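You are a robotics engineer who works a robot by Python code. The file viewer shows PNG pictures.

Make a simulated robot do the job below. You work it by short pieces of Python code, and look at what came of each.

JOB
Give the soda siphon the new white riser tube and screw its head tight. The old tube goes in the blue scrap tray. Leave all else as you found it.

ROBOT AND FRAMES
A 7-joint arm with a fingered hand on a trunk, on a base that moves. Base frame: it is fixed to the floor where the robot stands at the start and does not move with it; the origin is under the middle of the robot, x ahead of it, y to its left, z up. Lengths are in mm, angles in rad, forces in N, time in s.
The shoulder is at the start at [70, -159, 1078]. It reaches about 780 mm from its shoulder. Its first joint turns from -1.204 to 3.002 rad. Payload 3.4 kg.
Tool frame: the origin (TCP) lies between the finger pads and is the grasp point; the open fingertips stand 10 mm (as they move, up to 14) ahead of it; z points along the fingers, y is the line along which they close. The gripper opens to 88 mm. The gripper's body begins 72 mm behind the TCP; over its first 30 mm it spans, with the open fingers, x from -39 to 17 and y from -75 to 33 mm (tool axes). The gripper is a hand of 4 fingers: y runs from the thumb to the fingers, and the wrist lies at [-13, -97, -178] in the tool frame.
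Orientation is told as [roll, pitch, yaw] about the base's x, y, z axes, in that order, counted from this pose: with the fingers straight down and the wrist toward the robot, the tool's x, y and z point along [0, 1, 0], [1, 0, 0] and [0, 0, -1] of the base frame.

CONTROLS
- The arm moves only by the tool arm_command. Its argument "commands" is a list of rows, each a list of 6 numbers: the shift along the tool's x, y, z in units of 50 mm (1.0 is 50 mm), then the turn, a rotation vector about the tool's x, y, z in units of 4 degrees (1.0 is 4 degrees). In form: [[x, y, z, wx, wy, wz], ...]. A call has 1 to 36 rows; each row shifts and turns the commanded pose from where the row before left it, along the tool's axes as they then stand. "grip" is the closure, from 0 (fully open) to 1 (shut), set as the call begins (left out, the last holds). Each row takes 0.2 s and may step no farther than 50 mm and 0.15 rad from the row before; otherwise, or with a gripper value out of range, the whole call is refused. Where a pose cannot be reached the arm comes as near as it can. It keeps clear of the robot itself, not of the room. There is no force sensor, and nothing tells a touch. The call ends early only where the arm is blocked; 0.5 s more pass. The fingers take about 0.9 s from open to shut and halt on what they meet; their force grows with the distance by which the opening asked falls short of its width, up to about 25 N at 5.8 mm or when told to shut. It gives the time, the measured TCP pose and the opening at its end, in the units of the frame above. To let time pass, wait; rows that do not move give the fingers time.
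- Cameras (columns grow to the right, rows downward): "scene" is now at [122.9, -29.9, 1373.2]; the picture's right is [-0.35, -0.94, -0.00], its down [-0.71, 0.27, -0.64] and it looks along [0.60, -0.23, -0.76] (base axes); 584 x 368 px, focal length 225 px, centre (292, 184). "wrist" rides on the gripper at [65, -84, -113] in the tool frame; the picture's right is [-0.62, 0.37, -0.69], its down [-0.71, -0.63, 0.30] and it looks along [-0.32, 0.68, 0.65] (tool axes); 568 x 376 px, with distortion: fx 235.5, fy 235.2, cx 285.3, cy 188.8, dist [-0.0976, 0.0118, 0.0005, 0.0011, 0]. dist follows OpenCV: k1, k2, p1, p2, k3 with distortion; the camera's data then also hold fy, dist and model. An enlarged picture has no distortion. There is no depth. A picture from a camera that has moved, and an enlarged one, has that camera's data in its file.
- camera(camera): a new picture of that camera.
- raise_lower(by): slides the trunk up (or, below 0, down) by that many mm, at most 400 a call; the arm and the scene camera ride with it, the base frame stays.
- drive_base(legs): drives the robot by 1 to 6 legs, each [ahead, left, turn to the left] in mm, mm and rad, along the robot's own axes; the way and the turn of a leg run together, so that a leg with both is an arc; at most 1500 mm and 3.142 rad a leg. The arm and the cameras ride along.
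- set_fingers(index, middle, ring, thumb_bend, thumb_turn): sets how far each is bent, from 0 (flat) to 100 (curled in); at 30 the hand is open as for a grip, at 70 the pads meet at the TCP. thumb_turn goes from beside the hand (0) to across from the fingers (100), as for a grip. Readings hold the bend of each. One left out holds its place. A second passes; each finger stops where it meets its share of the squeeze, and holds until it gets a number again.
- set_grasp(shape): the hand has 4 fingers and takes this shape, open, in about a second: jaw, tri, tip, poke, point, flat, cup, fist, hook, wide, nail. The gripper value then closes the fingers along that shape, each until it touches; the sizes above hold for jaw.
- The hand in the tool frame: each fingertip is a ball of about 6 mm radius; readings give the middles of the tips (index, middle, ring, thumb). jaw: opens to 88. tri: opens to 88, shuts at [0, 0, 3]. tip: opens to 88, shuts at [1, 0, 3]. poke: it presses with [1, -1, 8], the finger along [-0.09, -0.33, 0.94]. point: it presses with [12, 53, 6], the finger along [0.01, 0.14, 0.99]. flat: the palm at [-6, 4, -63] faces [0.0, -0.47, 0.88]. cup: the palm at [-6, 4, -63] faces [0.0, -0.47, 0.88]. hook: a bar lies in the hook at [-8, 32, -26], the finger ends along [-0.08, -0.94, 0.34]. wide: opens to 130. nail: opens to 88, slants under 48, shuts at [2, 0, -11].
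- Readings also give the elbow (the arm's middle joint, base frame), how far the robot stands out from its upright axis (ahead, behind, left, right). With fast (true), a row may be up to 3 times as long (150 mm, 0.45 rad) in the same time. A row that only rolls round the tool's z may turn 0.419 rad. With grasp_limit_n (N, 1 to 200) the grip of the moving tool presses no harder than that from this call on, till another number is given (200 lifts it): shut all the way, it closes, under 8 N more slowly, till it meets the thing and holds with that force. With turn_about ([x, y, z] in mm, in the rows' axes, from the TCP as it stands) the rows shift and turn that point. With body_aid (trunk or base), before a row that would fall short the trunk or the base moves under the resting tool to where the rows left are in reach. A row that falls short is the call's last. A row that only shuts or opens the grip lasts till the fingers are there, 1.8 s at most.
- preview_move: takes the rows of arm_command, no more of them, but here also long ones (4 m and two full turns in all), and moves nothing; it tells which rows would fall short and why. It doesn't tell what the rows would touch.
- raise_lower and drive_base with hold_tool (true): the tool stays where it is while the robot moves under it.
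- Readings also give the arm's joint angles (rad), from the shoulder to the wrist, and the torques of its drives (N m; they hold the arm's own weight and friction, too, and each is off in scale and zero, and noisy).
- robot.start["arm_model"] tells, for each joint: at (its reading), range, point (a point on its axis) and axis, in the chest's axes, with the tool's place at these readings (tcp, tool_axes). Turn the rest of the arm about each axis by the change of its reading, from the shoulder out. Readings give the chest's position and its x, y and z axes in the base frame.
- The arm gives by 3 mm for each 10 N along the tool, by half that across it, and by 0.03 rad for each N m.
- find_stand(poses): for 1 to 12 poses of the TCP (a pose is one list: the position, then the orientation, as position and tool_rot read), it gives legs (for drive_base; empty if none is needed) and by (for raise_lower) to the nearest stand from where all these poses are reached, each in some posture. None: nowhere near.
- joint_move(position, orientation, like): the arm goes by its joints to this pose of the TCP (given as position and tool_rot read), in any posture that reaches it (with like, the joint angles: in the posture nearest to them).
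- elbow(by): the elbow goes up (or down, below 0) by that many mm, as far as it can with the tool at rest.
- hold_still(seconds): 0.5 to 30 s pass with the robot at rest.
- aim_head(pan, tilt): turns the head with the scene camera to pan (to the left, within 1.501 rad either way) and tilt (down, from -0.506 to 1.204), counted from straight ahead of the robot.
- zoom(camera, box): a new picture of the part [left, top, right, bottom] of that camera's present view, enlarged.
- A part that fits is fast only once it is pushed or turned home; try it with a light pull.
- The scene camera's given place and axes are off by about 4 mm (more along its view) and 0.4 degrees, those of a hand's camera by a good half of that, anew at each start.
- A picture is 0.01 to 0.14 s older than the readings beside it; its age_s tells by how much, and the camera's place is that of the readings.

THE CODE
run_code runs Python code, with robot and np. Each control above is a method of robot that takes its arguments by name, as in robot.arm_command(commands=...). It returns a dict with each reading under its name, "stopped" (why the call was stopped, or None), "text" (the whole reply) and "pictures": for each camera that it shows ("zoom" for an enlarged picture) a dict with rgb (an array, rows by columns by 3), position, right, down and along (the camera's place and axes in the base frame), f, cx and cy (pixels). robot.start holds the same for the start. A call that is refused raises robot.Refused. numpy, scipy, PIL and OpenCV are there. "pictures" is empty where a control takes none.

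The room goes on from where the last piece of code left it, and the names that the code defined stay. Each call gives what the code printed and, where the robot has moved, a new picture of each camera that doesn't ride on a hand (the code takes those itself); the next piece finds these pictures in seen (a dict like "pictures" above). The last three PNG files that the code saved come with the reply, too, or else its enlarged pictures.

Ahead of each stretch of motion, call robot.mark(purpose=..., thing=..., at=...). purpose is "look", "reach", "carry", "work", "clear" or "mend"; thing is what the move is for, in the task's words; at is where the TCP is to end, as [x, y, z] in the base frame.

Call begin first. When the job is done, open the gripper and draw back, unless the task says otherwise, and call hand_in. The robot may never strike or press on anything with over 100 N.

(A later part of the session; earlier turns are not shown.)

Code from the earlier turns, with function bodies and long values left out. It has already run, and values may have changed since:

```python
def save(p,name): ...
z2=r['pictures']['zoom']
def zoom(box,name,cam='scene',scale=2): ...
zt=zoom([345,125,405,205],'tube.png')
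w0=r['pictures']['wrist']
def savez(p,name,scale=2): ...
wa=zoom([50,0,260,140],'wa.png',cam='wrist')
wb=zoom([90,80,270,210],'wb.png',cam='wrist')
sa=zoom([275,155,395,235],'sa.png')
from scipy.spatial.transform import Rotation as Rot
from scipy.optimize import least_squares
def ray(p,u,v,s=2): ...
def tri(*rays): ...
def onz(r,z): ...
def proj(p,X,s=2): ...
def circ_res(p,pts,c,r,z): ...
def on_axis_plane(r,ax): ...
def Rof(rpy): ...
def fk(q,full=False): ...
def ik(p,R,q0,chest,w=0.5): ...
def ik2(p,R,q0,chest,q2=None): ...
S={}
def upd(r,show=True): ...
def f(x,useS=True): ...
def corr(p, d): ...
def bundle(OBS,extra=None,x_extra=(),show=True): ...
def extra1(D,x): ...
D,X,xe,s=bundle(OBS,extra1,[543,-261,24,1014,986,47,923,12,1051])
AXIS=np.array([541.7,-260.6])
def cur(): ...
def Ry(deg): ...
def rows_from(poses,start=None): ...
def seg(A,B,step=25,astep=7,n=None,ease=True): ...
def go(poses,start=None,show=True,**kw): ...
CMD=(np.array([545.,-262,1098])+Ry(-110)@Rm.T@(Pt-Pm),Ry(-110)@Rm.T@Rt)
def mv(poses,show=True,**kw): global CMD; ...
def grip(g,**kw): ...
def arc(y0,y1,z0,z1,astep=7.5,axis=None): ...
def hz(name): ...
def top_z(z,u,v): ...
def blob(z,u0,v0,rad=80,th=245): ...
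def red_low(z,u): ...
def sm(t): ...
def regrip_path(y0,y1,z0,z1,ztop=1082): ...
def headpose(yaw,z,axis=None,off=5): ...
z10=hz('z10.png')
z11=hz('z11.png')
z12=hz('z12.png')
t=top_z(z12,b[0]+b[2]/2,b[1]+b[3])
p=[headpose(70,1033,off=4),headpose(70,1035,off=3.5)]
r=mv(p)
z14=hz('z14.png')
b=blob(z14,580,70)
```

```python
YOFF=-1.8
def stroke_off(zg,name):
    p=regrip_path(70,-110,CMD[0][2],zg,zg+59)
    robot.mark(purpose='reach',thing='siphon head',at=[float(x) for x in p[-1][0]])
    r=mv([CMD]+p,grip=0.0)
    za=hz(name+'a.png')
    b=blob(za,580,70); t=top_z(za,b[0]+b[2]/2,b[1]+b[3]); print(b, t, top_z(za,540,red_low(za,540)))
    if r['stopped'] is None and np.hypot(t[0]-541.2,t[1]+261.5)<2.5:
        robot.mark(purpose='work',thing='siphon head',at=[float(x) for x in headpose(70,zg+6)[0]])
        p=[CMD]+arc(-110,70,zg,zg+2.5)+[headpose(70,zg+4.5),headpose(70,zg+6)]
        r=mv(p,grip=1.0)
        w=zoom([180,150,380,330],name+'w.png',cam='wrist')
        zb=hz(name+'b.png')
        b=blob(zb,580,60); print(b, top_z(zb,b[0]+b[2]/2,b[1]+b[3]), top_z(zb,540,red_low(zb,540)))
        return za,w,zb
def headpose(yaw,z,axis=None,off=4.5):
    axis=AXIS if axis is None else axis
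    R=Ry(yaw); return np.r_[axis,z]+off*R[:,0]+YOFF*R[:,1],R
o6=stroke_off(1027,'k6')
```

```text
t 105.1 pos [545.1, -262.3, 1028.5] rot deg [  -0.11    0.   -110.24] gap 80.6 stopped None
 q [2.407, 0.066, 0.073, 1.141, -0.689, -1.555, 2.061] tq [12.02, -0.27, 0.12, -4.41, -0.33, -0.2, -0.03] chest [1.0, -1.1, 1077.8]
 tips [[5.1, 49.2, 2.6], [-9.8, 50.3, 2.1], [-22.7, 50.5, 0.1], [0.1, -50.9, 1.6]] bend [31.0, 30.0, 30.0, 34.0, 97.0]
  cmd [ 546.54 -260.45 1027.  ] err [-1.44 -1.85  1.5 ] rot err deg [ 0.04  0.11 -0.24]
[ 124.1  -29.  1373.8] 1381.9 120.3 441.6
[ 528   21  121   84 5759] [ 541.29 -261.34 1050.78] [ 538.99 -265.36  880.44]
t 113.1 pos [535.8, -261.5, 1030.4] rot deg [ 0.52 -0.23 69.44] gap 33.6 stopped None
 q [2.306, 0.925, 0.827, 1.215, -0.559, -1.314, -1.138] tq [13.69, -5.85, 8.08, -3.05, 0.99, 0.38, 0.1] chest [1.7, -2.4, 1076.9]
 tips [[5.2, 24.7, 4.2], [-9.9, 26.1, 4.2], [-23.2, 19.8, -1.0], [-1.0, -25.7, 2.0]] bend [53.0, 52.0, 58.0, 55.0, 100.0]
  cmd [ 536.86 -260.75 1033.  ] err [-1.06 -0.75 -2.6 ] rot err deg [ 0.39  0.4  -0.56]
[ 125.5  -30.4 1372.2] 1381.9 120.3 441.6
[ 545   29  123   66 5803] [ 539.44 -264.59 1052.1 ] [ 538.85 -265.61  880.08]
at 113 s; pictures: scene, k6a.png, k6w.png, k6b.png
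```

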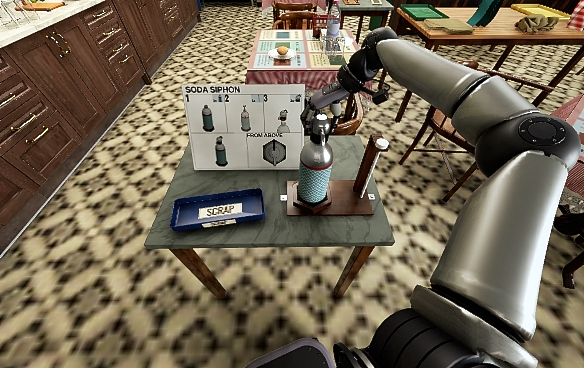

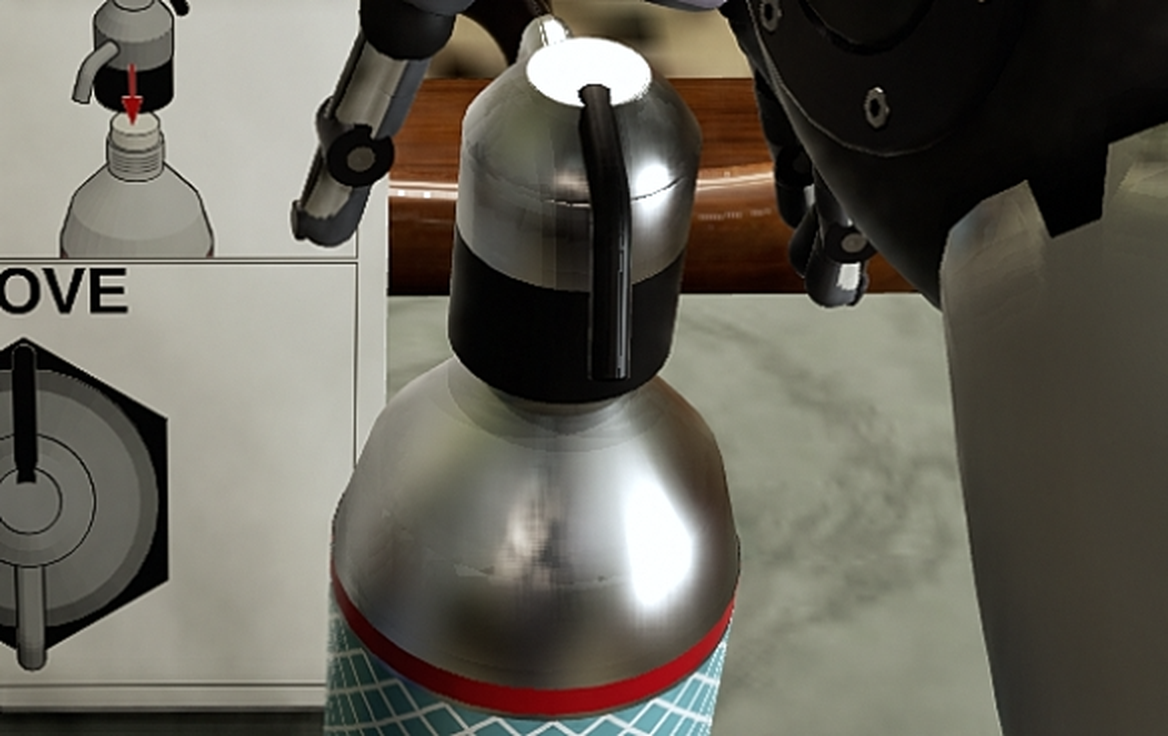

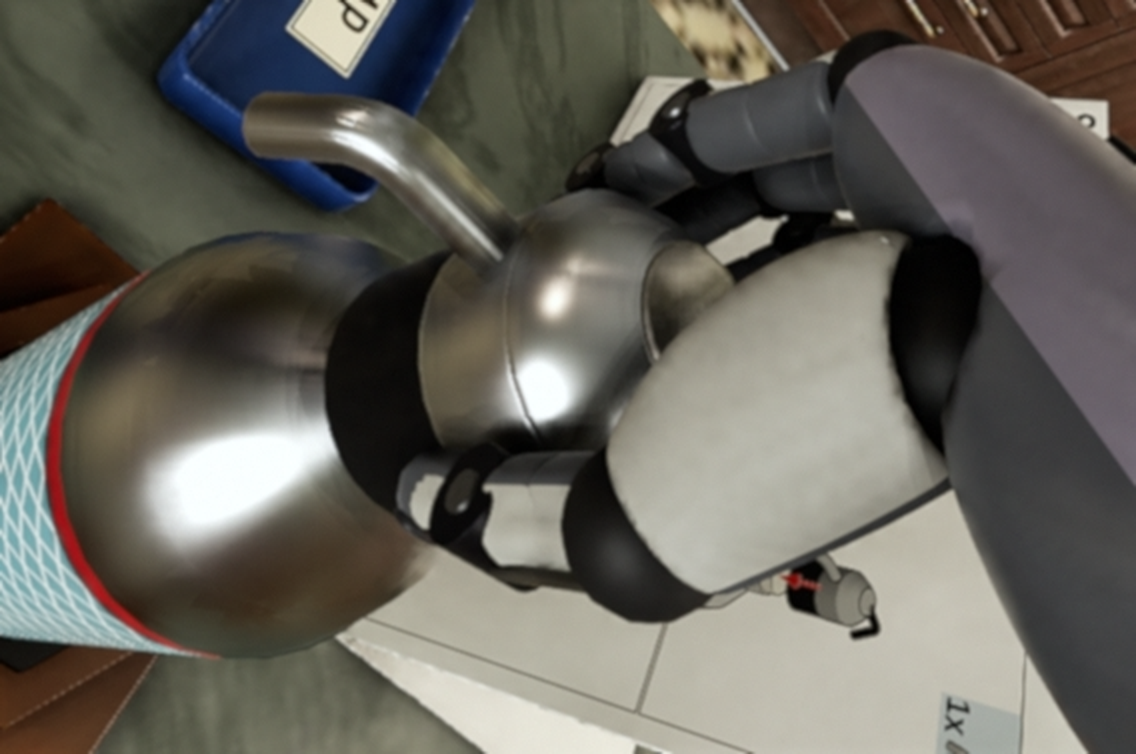

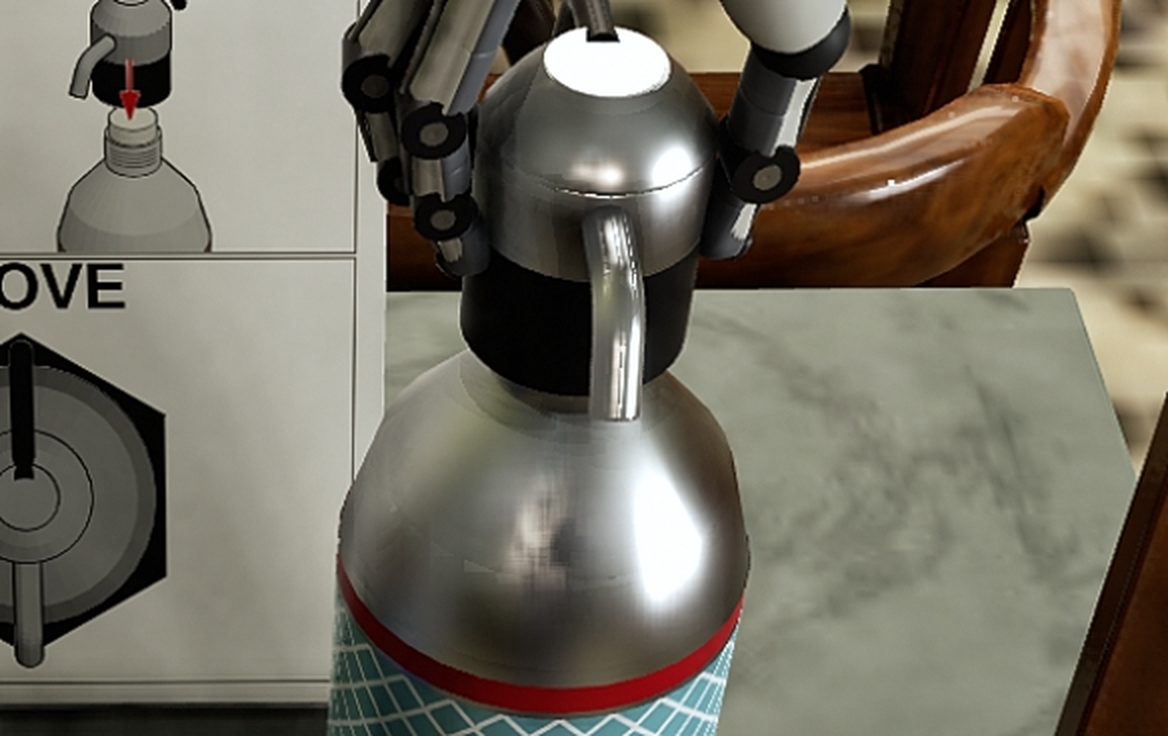

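```python
YOFF=-0.8
o7=stroke_off(1028.5,'k7')
```

```text
t 120.4 pos [542.6, -260.0, 1029.4] rot deg [  -0.29    0.06 -110.24] gap 85.6 stopped None
 q [2.414, 0.061, 0.072, 1.148, -0.684, -1.555, 2.058] tq [12.07, -0.06, 0.54, -4.13, -0.5, -0.09, -0.01] chest [1.6, -1.7, 1078.0]
 tips [[4.9, 49.2, 1.2], [-9.2, 50.6, 3.0], [-23.0, 50.8, -0.2], [-0.5, -50.6, 1.4]] bend [31.0, 30.0, 30.0, 30.0, 97.0]
  cmd [ 546.2  -261.39 1028.5 ] err [-3.6   1.39  0.9 ] rot err deg [ 0.15  0.25 -0.24]
[ 124.1  -28.9 1373.4] 1381.9 120.3 441.6
[ 530   31  121   64 5655] [ 541.25 -261.42 1052.67] [ 539.07 -265.21  881.02]
t 127.6 pos [535.3, -259.5, 1034.4] rot deg [-0.11  0.06 69.61] gap 34.3 stopped None
 q [2.311, 0.92, 0.829, 1.215, -0.562, -1.318, -1.136] tq [11.69, -4.23, 5.33, -1.68, 0.37, -0.12, 0.11] chest [0.9, -2.1, 1077.5]
 tips [[4.7, 25.3, 3.6], [-10.4, 26.5, 2.9], [-23.4, 19.4, 0.0], [0.2, -26.2, 2.0]] bend [53.0, 52.0, 59.0, 55.0, 100.0]
  cmd [ 537.2  -259.81 1034.5 ] err [-1.9   0.31 -0.1 ] rot err deg [-0.09 -0.09 -0.39]
[ 124.5  -29.8 1372.8] 1381.9 120.3 441.6
[ 537    0  124   87 6529] [ 540.3  -263.1  1054.21] [ 538.87 -265.57  880.21]
at 128 s; pictures: scene, k7a.png, k7w.png, k7b.png
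```

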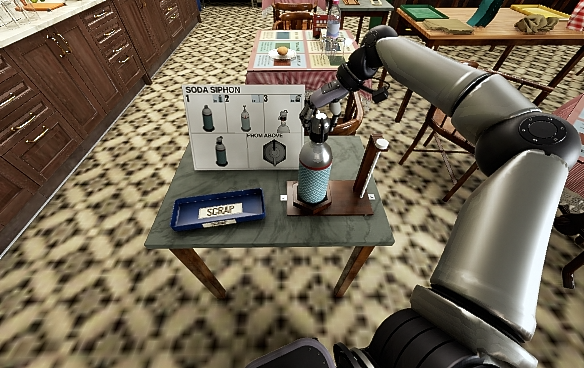

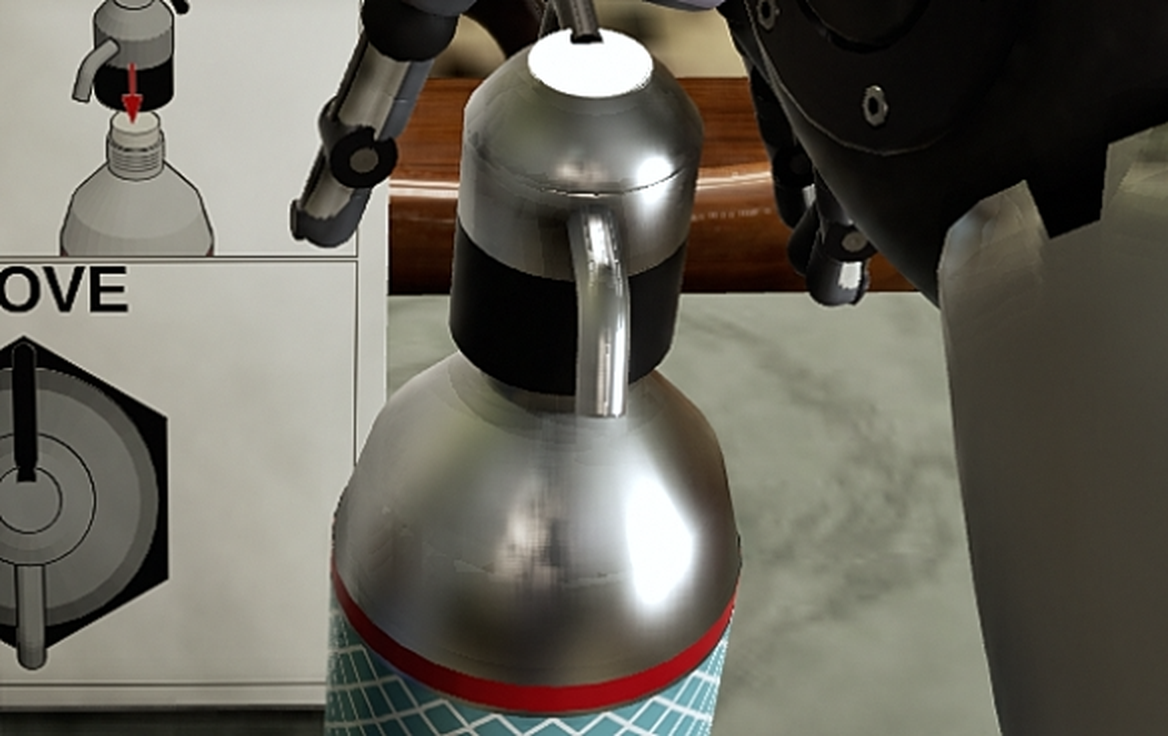

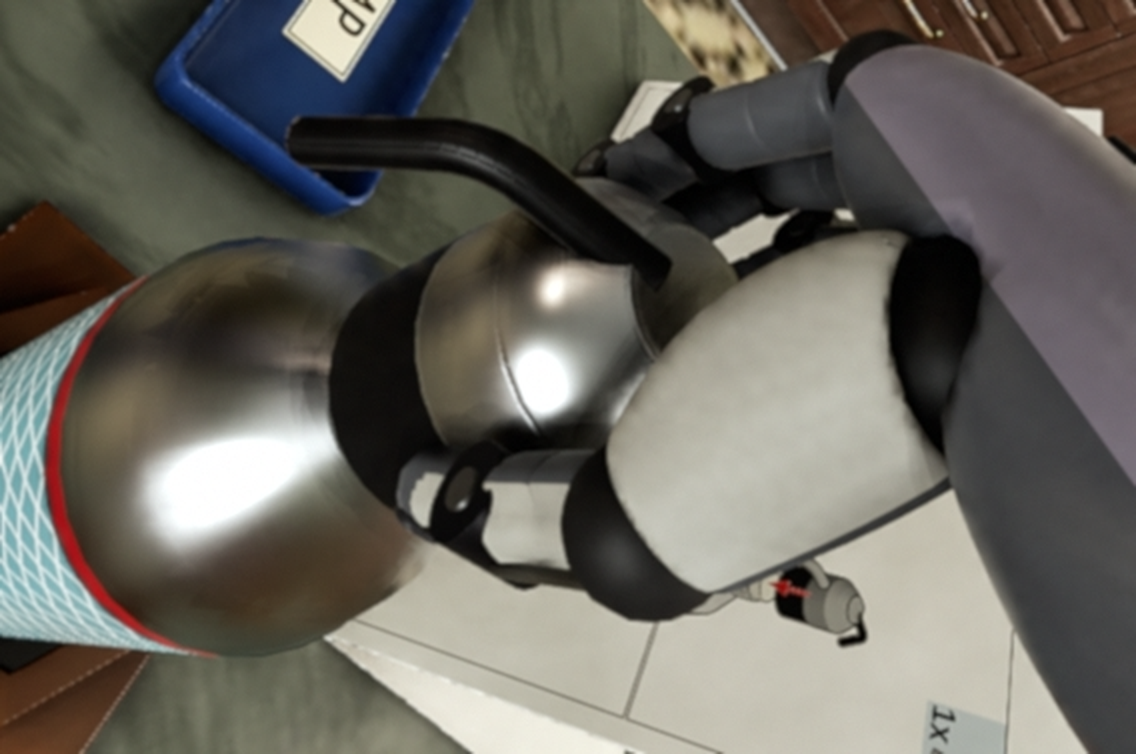

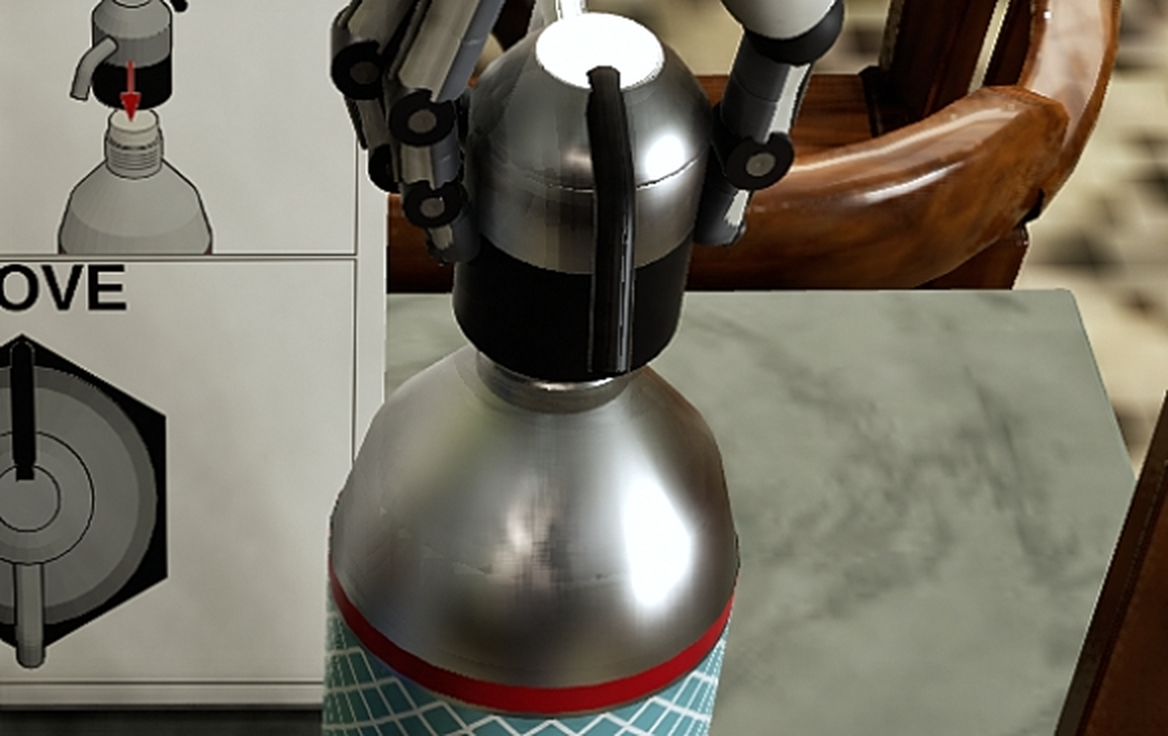

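```python
def head_fit(views,x0,show=True):
    # views: list of (pic,cam,{ring:pts}); rings: (height over bottom, radius)
    rings=dict(cb=(0,24.1),ct=(28.4,24.1),se=(47.5,23.6),tp=(63.6,12.05))
    def f(x):
        a=np.array([x[3],x[4],1.]);a/=np.linalg.norm(a);o=[]
        for pic,cam,d in views:
            pc=corr(pic,D[cam])
            for k,pts in d.items():
                h,rad=rings[k]; c=x[:3]+a*h
                e1=np.cross(a,[0,1,0]);e1/=np.linalg.norm(e1);e2=np.cross(a,e1)
                th=np.linspace(0,2*np.pi,720)
                U=proj(pc,c+rad*(np.outer(np.cos(th),e1)+np.outer(np.sin(th),e2)))
                L=np.linalg.norm(c-pc['position'])/(2*pc['f'])
                for u,v in pts:
                    dd=np.hypot(U[:,0]-u,U[:,1]-v);i=dd.argmin();t=U[(i+1)%719]-U[i-1];n=np.array([t[1],-t[0]])/np.linalg.norm(t)
                    o.append(((np.array([u,v])-U[i])@n)*L)
        return np.array(o)
    s=least_squares(f,x0,x_scale=[1,1,1,.02,.02],diff_step=None)
    if show: print('bottom centre',s.x[:3],'tilt deg (toward x, y)',np.degrees(s.x[3:]),'max res',np.abs(s.fun).max())
    return s.x
za,w,zb=o7
xh=head_fit([(w,'w',dict(cb=[(375,283),(345,320),(330,380),(337,440),(360,478)],ct=[(445,252),(422,295),(415,345),(422,400),(440,438)],tp=[(632,275),(635,315),(652,352)])),
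             (zb,'s',dict(cb=[(455,318),(475,350),(510,372),(560,381),(640,366),(668,342)],ct=[(485,240),(515,262),(560,273),(650,265),(680,247)],tp=[(537,50),(664,50),(600,13),(560,78),(640,79),(560,22),(640,22)]))],[540,-262,1000,0,0])
Pc,Rc=cur(); a=np.r_[xh[3:],1]; a/=np.linalg.norm(a)
print('in tool: bottom',Rc.T@(xh[:3]-Pc),'axis',Rc.T@a*57.3)
```

```text
bottom centre [ 542.08 -261.97  999.97] tilt deg (toward x, y) [-2.44  0.68] max res 1.1723875510521613
in tool: bottom [-7.15  0.08 34.44] axis [  2.4   -0.27 -57.25]
at 128 s; pictures: none, as the robot has not moved
```

```python
from scipy.ndimage import gaussian_filter, map_coordinates
def ortho(pic,cam,c,z,half=(35,35),res=0.5,ang=-20):
    a=np.radians(ang);n=np.array([np.cos(a),np.sin(a)]);u=np.array([-np.sin(a),np.cos(a)])
    I,J=np.meshgrid(np.arange(half[0],-half[0],-res),np.arange(half[1],-half[1],-res),indexing='ij')
    XY=np.array(c)+I[...,None]*n+J[...,None]*u
    U=proj(corr(pic,D[cam]),np.c_[XY.reshape(-1,2),np.full(I.size,z)],1)
    return np.stack([map_coordinates(pic['rgb'][...,k].astype(float),[U[:,1],U[:,0]],order=1).reshape(I.shape) for k in range(3)],-1)
def hp(im): g=im.mean(2); return gaussian_filter(g,2)-gaussian_filter(g,12)
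for c,(A,B) in (((690,-480),(zt,wb)),((640,-470),(zt,wb)),((435,-150),(z2,w0)),((450,-190),(sa,wa))):
    sc=[]
    for z in np.arange(722,740,1.):
        a=hp(ortho(A,'s',c,z,(25,25)));b=hp(ortho(B,'w',c,z,(25,25))); sc.append(np.corrcoef(a.ravel(),b.ravel())[0,1])
    print(c,722+np.argmax(sc),round(max(sc),2))
from scipy.interpolate import CubicSpline, PchipInterpolator
from scipy.spatial.transform import Slerp
def flow(wps,step=28,astep=7.5,ramp=3):
    # wps: list of (P,R); smooth path through them, eased at both ends
    P=np.array([w[0] for w in wps]);Rs=Rot.from_matrix([w[1] for w in wps])
    d=np.array([max(np.linalg.norm(P[i+1]-P[i])/step,np.degrees((Rs[i+1]*Rs[i].inv()).magnitude())/astep,0.3) for i in range(len(P)-1)])
    t=np.r_[0,np.cumsum(d)]
    fP=PchipInterpolator(t,P); rv=(Rs*Rs[0].inv()).as_rotvec(); fR=PchipInterpolator(t,rv)
    tt=np.linspace(0,t[-1],400); PP=fP(tt); RR=Rot.from_rotvec(fR(tt))
    ds=np.maximum(np.linalg.norm(np.diff(PP,axis=0),axis=1)/step,np.degrees((RR[1:]*RR[:-1].inv()).magnitude())/astep)+1e-9
    s=np.r_[0,np.cumsum(ds)]
    n=int(np.ceil(s[-1]+ramp)); w=np.ones(n)
    for i in range(min(ramp,n//2)): w[i]=(i+1)/(ramp+1); w[-1-i]=(i+0.7)/(ramp+1)
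    while s[-1]*w.max()/w.sum()>1.0: w=np.insert(w,len(w)//2,1.0)
    ss=np.cumsum(w)/w.sum()*s[-1]; ti=np.interp(ss,s,tt)
    return [(fP(x),(Rot.from_rotvec(fR(x))*Rs[0]).as_matrix()) for x in ti]
HB=Rc.T@(xh[:3]-Pc); HA=Rc.T@a_ if False else Rc.T@(np.r_[xh[3:],1]/np.linalg.norm(np.r_[xh[3:],1]))
def align(R,a_tool):
    v=R@a_tool; ax=np.cross(v,[0,0,1.]); return Rot.from_rotvec(ax/np.linalg.norm(ax)*np.arcsin(np.linalg.norm(ax))).as_matrix()@R
def held(yaw,B,hb=None,ha=None):
    hb=HB if hb is None else hb; ha=HA if ha is None else ha
    R=align(Ry(yaw),ha); return np.array(B,float)-R@hb,R
HS=np.array([470,-118.])
wps=[CMD,held(70,[542.5,-261,1020]),held(68,[541,-259,1050]),held(40,[495,-165,1040]),held(12,[470,-120,930]),held(0,[*HS,790])]
p=flow(wps);print(len(p))
q=np.array(S['joint angles']);chest=np.array(S['chest position'])
for P,R in p[::2]:
    q,e=ik(P,R,q,chest);print(P,q,round(e,1))
print(robot.preview_move(commands=rows_from(p,CMD))['text'])
```

```text
(690, -480) 732 0.93
(640, -470) 731 0.9
numpy/lib/_function_base_impl.py:3065: RuntimeWarning: invalid value encountered in divide
  c /= stddev[:, None]
numpy/lib/_function_base_impl.py:3066: RuntimeWarning: invalid value encountered in divide
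  c /= stddev[None, :]
(435, -150) 722 nan
(450, -190) 733 0.25
19
[ 537.19 -259.58 1041.38] [ 2.29  0.89  0.84  1.16 -0.54 -1.36 -1.15] 0.0
[ 536.63 -258.   1075.73] [ 2.32  0.84  0.85  1.07 -0.51 -1.45 -1.11] 0.0
[ 517.37 -217.28 1082.18] [ 2.51  0.92  0.77  1.41 -0.61 -1.21 -0.74] 0.0
[ 494.98 -168.22 1076.51] [ 2.7   0.91  0.65  1.72 -0.75 -0.97 -0.3 ] 0.0
[ 479.89 -137.11 1047.9 ] [ 2.86  0.78  0.45  1.95 -0.89 -0.71  0.15] 0.0
[ 470.91 -118.99  996.89] [ 2.91  0.49  0.25  2.12 -0.95 -0.38  0.51] 0.0
[ 468.9  -113.77  942.32] [ 2.84  0.11  0.09  2.2  -0.81 -0.01  0.67] 0.0
[ 469.11 -112.71  887.3 ] [ 2.68 -0.16  0.01  2.23 -0.6   0.24  0.71] 0.0
[ 469.72 -112.33  841.22] [ 2.52 -0.29 -0.04  2.2  -0.46  0.38  0.72] 0.0
[ 470.08 -112.3   824.71] [ 2.46 -0.32 -0.06  2.19 -0.42  0.42  0.71] 0.0
every row is in reach
fingertips at the last pose, as now bent (base frame): [[493.0, -107.0, 823.0], [494.0, -122.0, 822.0], [487.0, -135.0, 825.0], [442.0, -111.0, 824.0]]
at 128 s; pictures: scene
```

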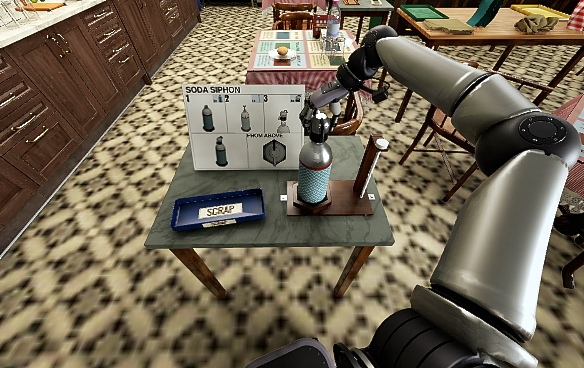

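```python
ZT=731.5
robot.mark(purpose='carry',thing='siphon head',at=[float(x) for x in held(0,[*HS,ZT])[0]])
wps=[CMD,held(70,[542.8,-261,1020]),held(68,[541,-259,1050]),held(42,[495,-165,1040]),held(16,[470,-120,930]),held(0,[*HS,765])]
p=flow(wps,step=24,ramp=4)
r=mv(p)
w15=robot.camera(camera='wrist')['pictures']['wrist']; savez(w15,'w15.png')
s15=zoom([230,150,330,250],'s15.png')
n15=zoom([295,120,345,170],'n15.png')
```

```text
t 133.2 pos [468.1, -111.8, 800.1] rot deg [ 2.46  0.4  -0.23] gap 34.3 stopped None
 q [2.042, 0.78, 0.67, 2.168, -2.412, -0.857, 1.794] tq [10.02, -2.04, 5.16, -0.49, -0.54, 0.02, 0.07] chest [0.4, -1.7, 1077.2]
 tips [[4.7, 25.3, 3.6], [-10.4, 26.5, 2.9], [-23.4, 19.4, 0.0], [0.2, -26.2, 2.0]] bend [53.0, 52.0, 59.0, 55.0, 100.0]
  cmd [ 470.08 -112.3   799.71] err [-1.98  0.5   0.39] rot err deg [ 0.06  0.13 -0.24]
at 133 s; pictures: scene, w15.png, s15.png, n15.png
```

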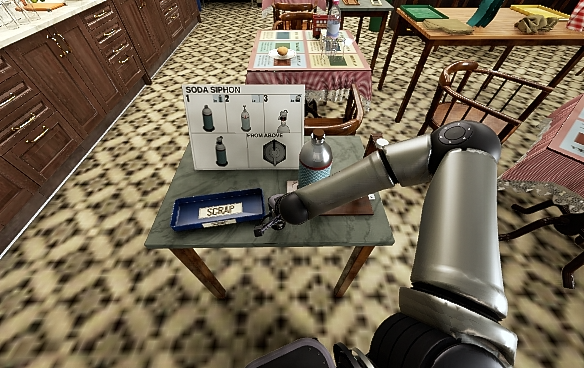

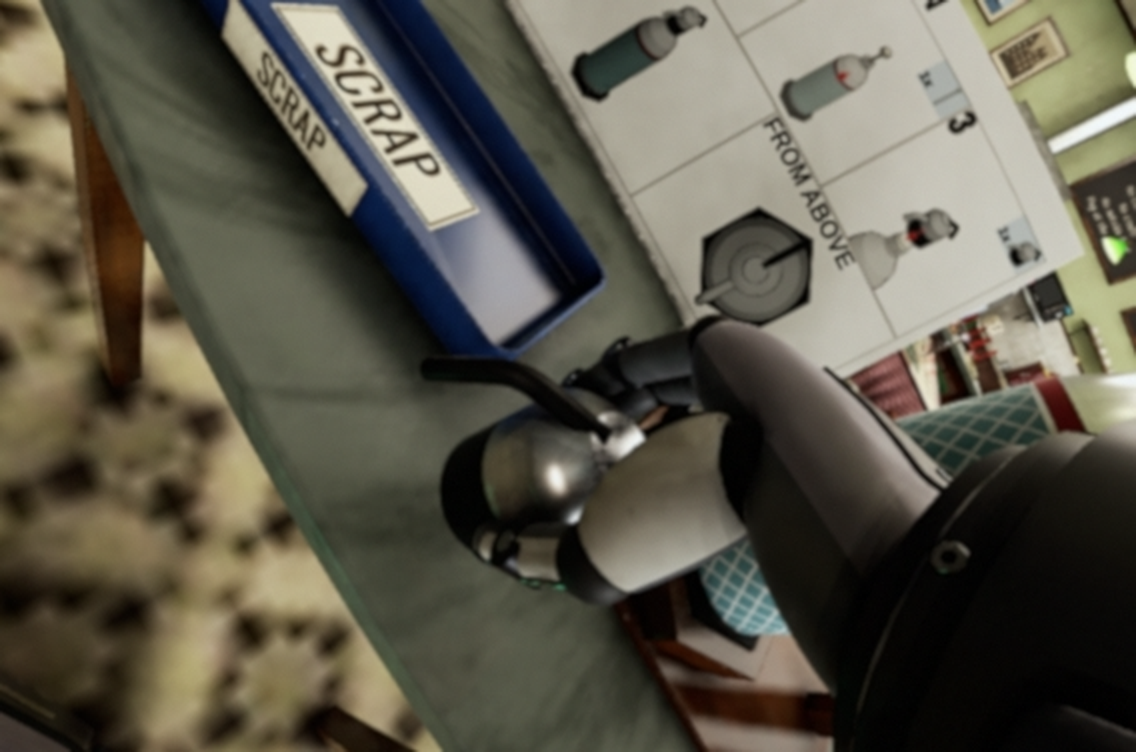

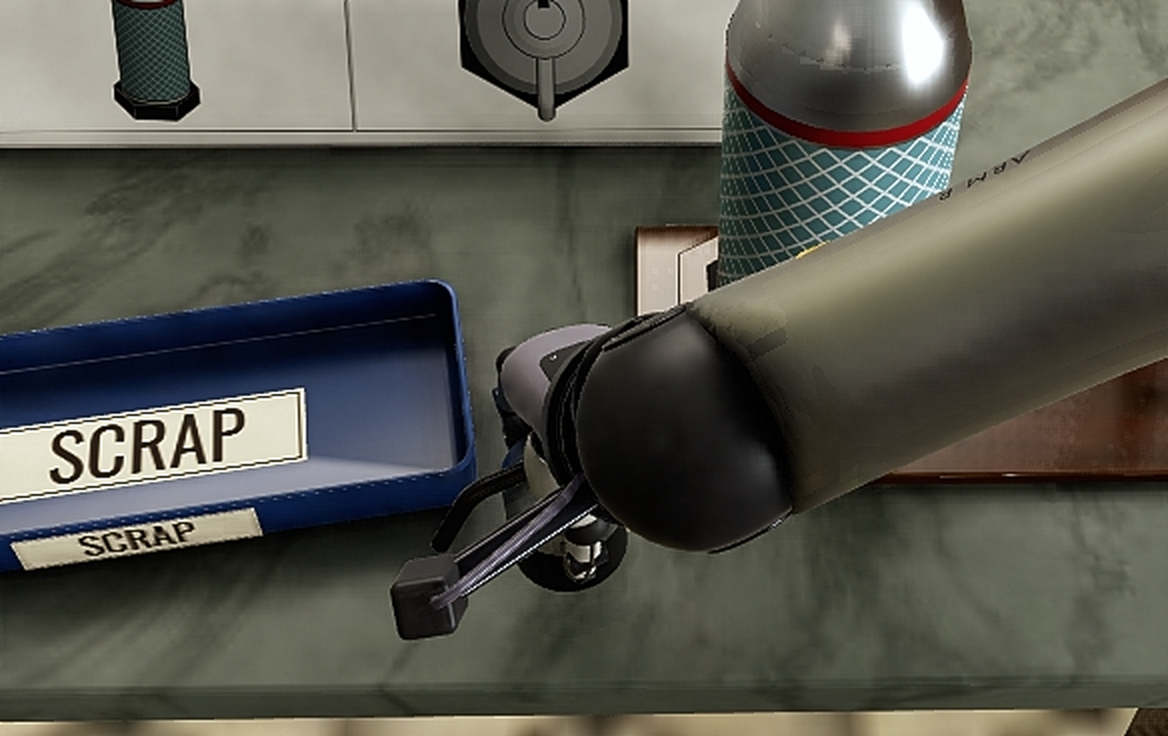

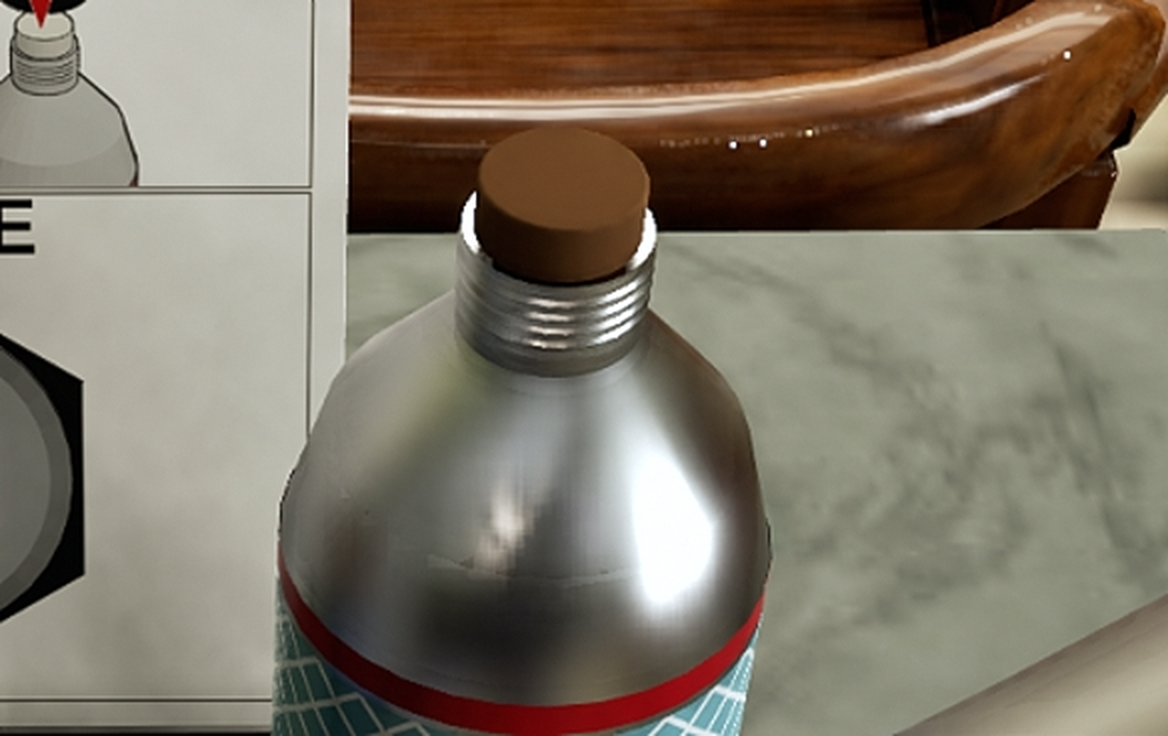

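```python
w15z=zoom([180,150,380,330],'w15z.png',cam='wrist')
def armpts(q,chest):
    P,R,pts=fk(np.array(q),True); return np.array(pts)+chest
def clear(q,chest,X):
    pts=armpts(q,chest); a,b=pts[3],pts[5]; t=np.clip((X-a)@(b-a)/((b-a)@(b-a)),0,1); return np.linalg.norm(a+t*(b-a)-X)
print(S['elbow'],armpts(S['joint angles'],chest)[[3,5]],clear(S['joint angles'],chest,np.array([455,-405,990])),clear(S['joint angles'],chest,np.array([541,-261,950])))
```

```text
[265.7, -341.8, 1154.9] [[ 269.35 -343.18 1154.36]
 [ 372.14 -130.68  979.69]] 226.65886254210938 214.63876815171355
at 133 s; pictures: w15z.png
```

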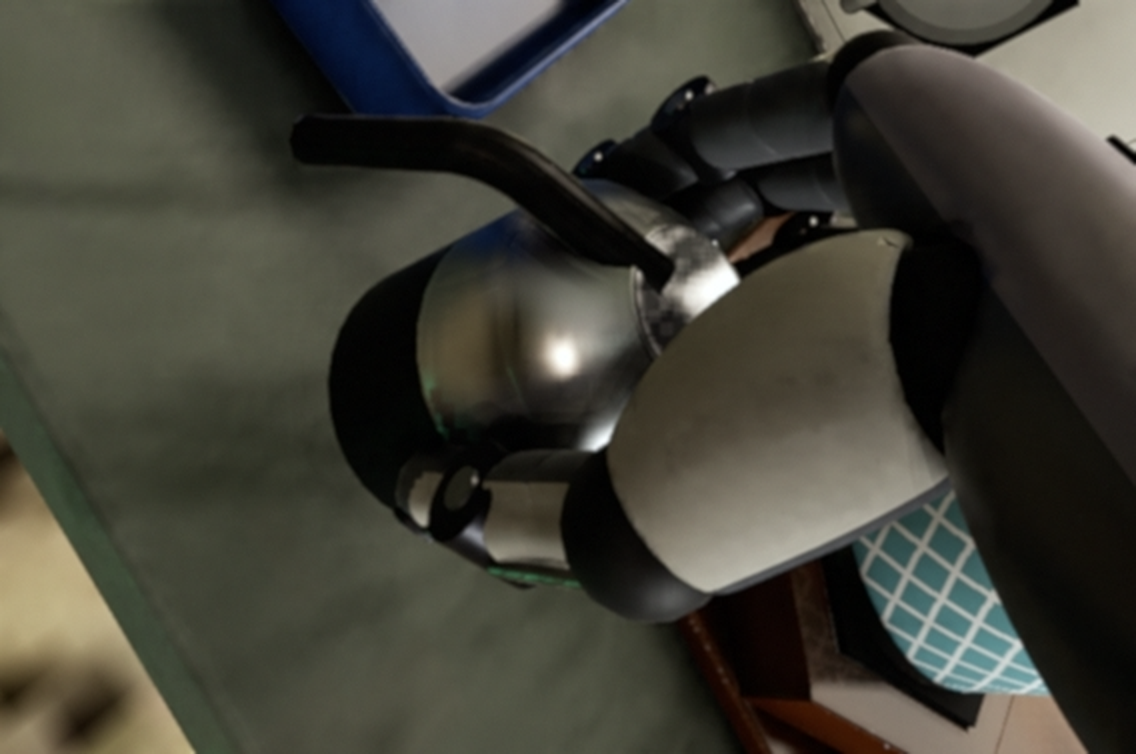

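```python
p=[held(0,[*HS,z]) for z in (760,751,743,737.5,734,732,730.5)]
r=mv(p)
w16=zoom([180,150,380,330],'w16.png',cam='wrist')
s16=zoom([245,190,305,250],'s16.png')
```

```text
t 134.8 pos [467.1, -110.3, 768.0] rot deg [ 2.46  0.23 -0.34] gap 34.3 stopped None
 q [1.93, 0.756, 0.675, 2.119, -2.525, -0.852, 1.866] tq [9.01, -2.12, 4.9, -0.2, -0.35, 0.13, 0.08] chest [0.5, -0.7, 1076.1]
 tips [[4.7, 25.3, 3.6], [-10.4, 26.5, 2.9], [-23.4, 19.4, 0.0], [0.2, -26.2, 2.0]] bend [53.0, 52.0, 59.0, 55.0, 100.0]
  cmd [ 470.08 -112.3   765.21] err [-2.98  2.    2.79] rot err deg [ 0.06 -0.04 -0.35]
at 135 s; pictures: scene, w16.png, s16.png
```

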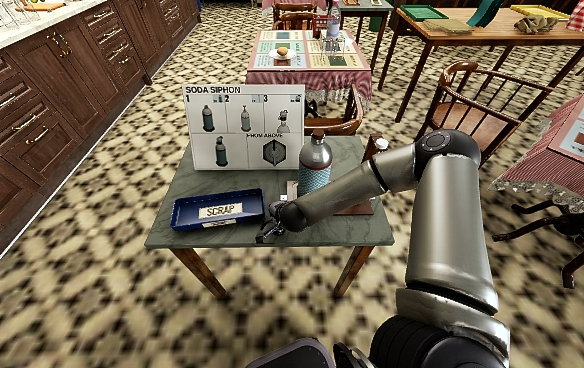

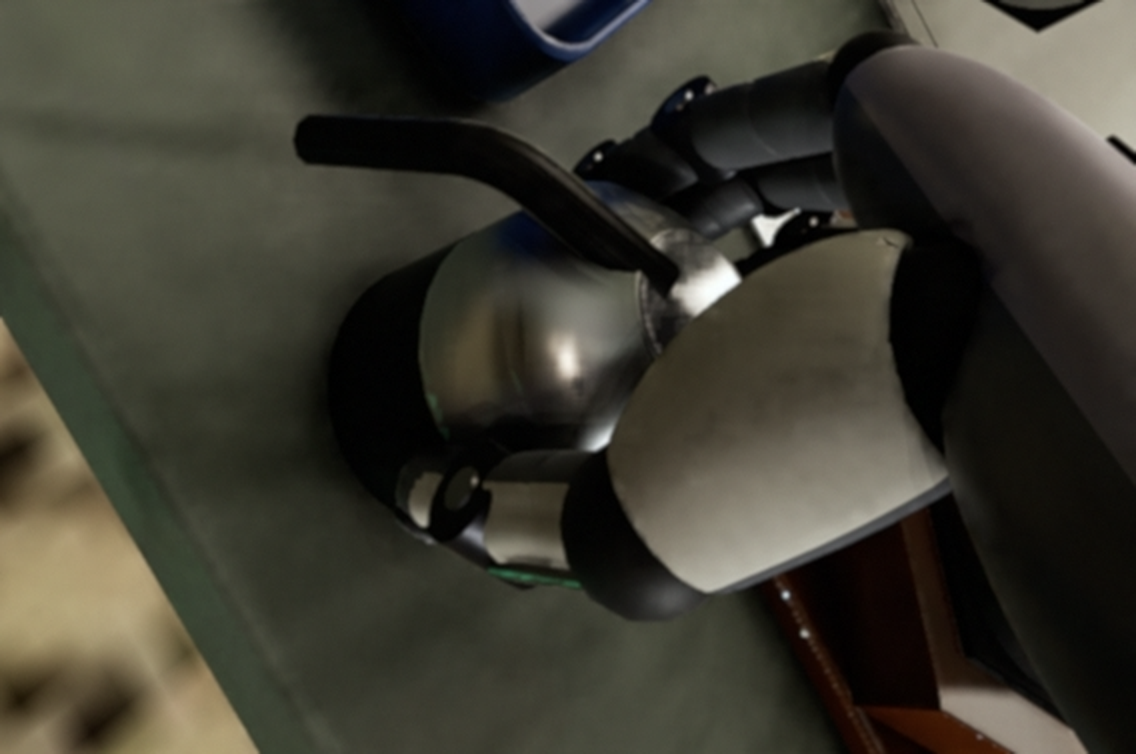

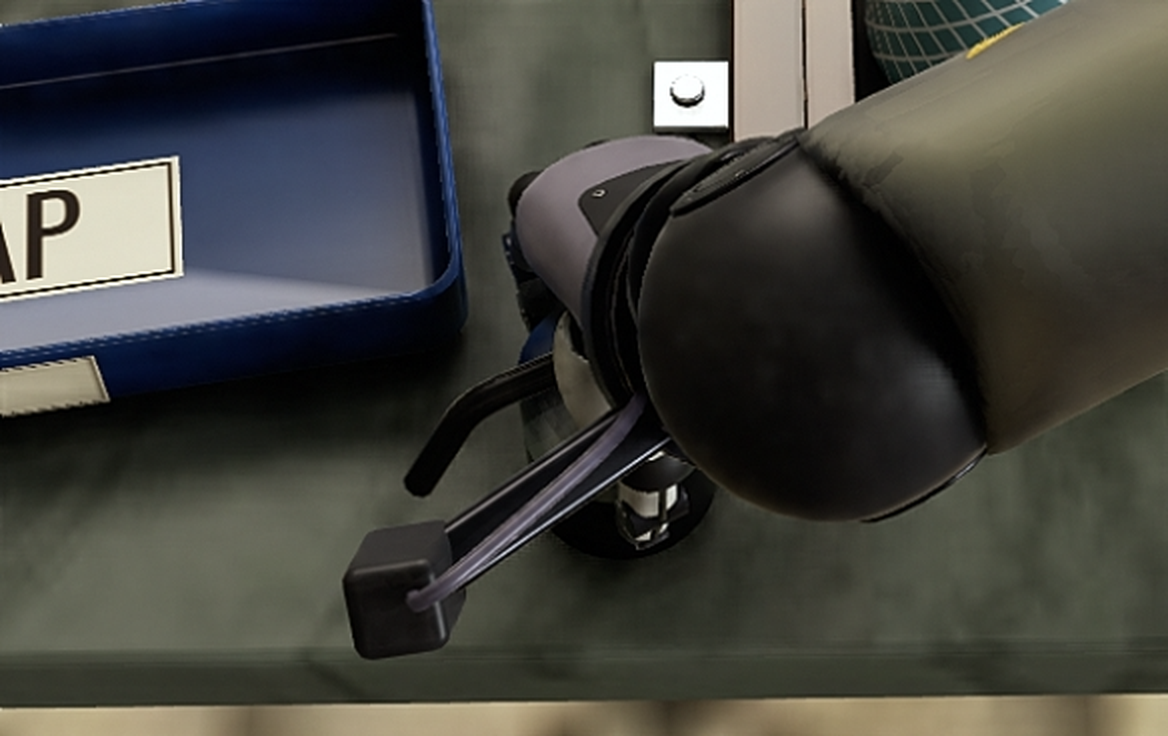

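```python
nc=corr(n15,D['s'])
print('old cap top',on_axis_plane(ray(nc,564,178),AXIS),'bottom front',onz(ray(nc,560,283),1004),'neck base',[onz(ray(nc,556,376),z) for z in (980,985)])
TY=-11
wps=[CMD,(CMD[0]+[0,0,70],CMD[1]),(np.array([480,-140,990.]),Ry(-3)),(np.array([520,-225,1062.]),Ry(-8)),(np.array([*AXIS,1058.]),Ry(TY))]
p=flow(wps,step=32)
pv=robot.preview_move(commands=rows_from(p,CMD))['text'];print(pv)
if 'every row is in reach' in pv:
    robot.mark(purpose='clear',thing='siphon head',at=[float(x) for x in wps[1][0]])
    r=grip(0.2)
    robot.mark(purpose='reach',thing='old riser tube',at=[float(AXIS[0]),float(AXIS[1]),1010.])
    r=mv(p)
    r=upd(robot.set_grasp(shape='tip'))
    w17=zoom([150,170,330,340],'w17.png',cam='wrist')
    s17=zoom([285,80,365,170],'s17.png')
    h17=zoom([250,200,300,250],'h17.png')
```

```text
old cap top [ 541.68 -260.63 1014.99] bottom front [ 528.02 -254.58 1004.  ] neck base [array([ 530.9 , -257.51,  980.  ]), array([ 525.69, -254.59,  985.  ])]
every row is in reach
fingertips at the last pose, as now bent (base frame): [[564.0, -260.0, 1056.0], [562.0, -275.0, 1056.0], [553.0, -287.0, 1059.0], [513.0, -255.0, 1057.0]]
t 135.9 pos [466.6, -110.4, 766.5] rot deg [ 2.41  0.46 -0.29] gap 72.2 stopped None
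 q [1.927, 0.756, 0.675, 2.119, -2.529, -0.852, 1.868] tq [9.58, -0.79, 4.63, 0.22, -0.34, -0.06, -0.01] chest [0.8, -0.5, 1076.1]
 tips [[5.6, 41.3, 4.4], [-9.0, 41.5, 3.7], [-24.0, 41.5, -0.4], [0.0, -43.2, 2.0]] bend [38.0, 38.0, 39.0, 37.0, 99.0]
t 139.5 pos [539.3, -260.0, 1058.9] rot deg [  0.29   0.06 -11.29] gap 71.1 stopped None
 q [2.611, 0.97, 0.737, 1.73, -1.508, -1.124, 0.829] tq [8.57, -5.61, 5.29, -2.38, -0.4, 0.33, -0.05] chest [0.7, -0.9, 1075.9]
 tips [[5.6, 41.3, 4.4], [-9.0, 41.5, 3.7], [-24.0, 41.5, -0.4], [-1.1, -41.6, 2.3]] bend [38.0, 38.0, 38.0, 38.0, 99.0]
  cmd [ 541.7 -260.6 1058. ] err [-2.4  0.6  0.9] rot err deg [ 0.29  0.   -0.29]
t 140.4 pos [539.0, -260.2, 1059.0] rot deg [  0.17  -0.06 -11.29] gap 81.2 stopped None
 q [2.611, 0.972, 0.737, 1.731, -1.51, -1.126, 0.829] tq [8.65, -5.63, 5.66, -2.29, -0.29, 0.32, -0.02] chest [0.7, -0.8, 1075.9]
 tips [[0.0, 47.6, 2.1], [-6.9, -1.8, -38.2], [-21.6, -5.3, -42.5], [0.0, -49.9, 1.1]] bend [31.0, 92.0, 93.0, 33.0, 97.0]
at 141 s; pictures: scene, w17.png, s17.png, h17.png
```

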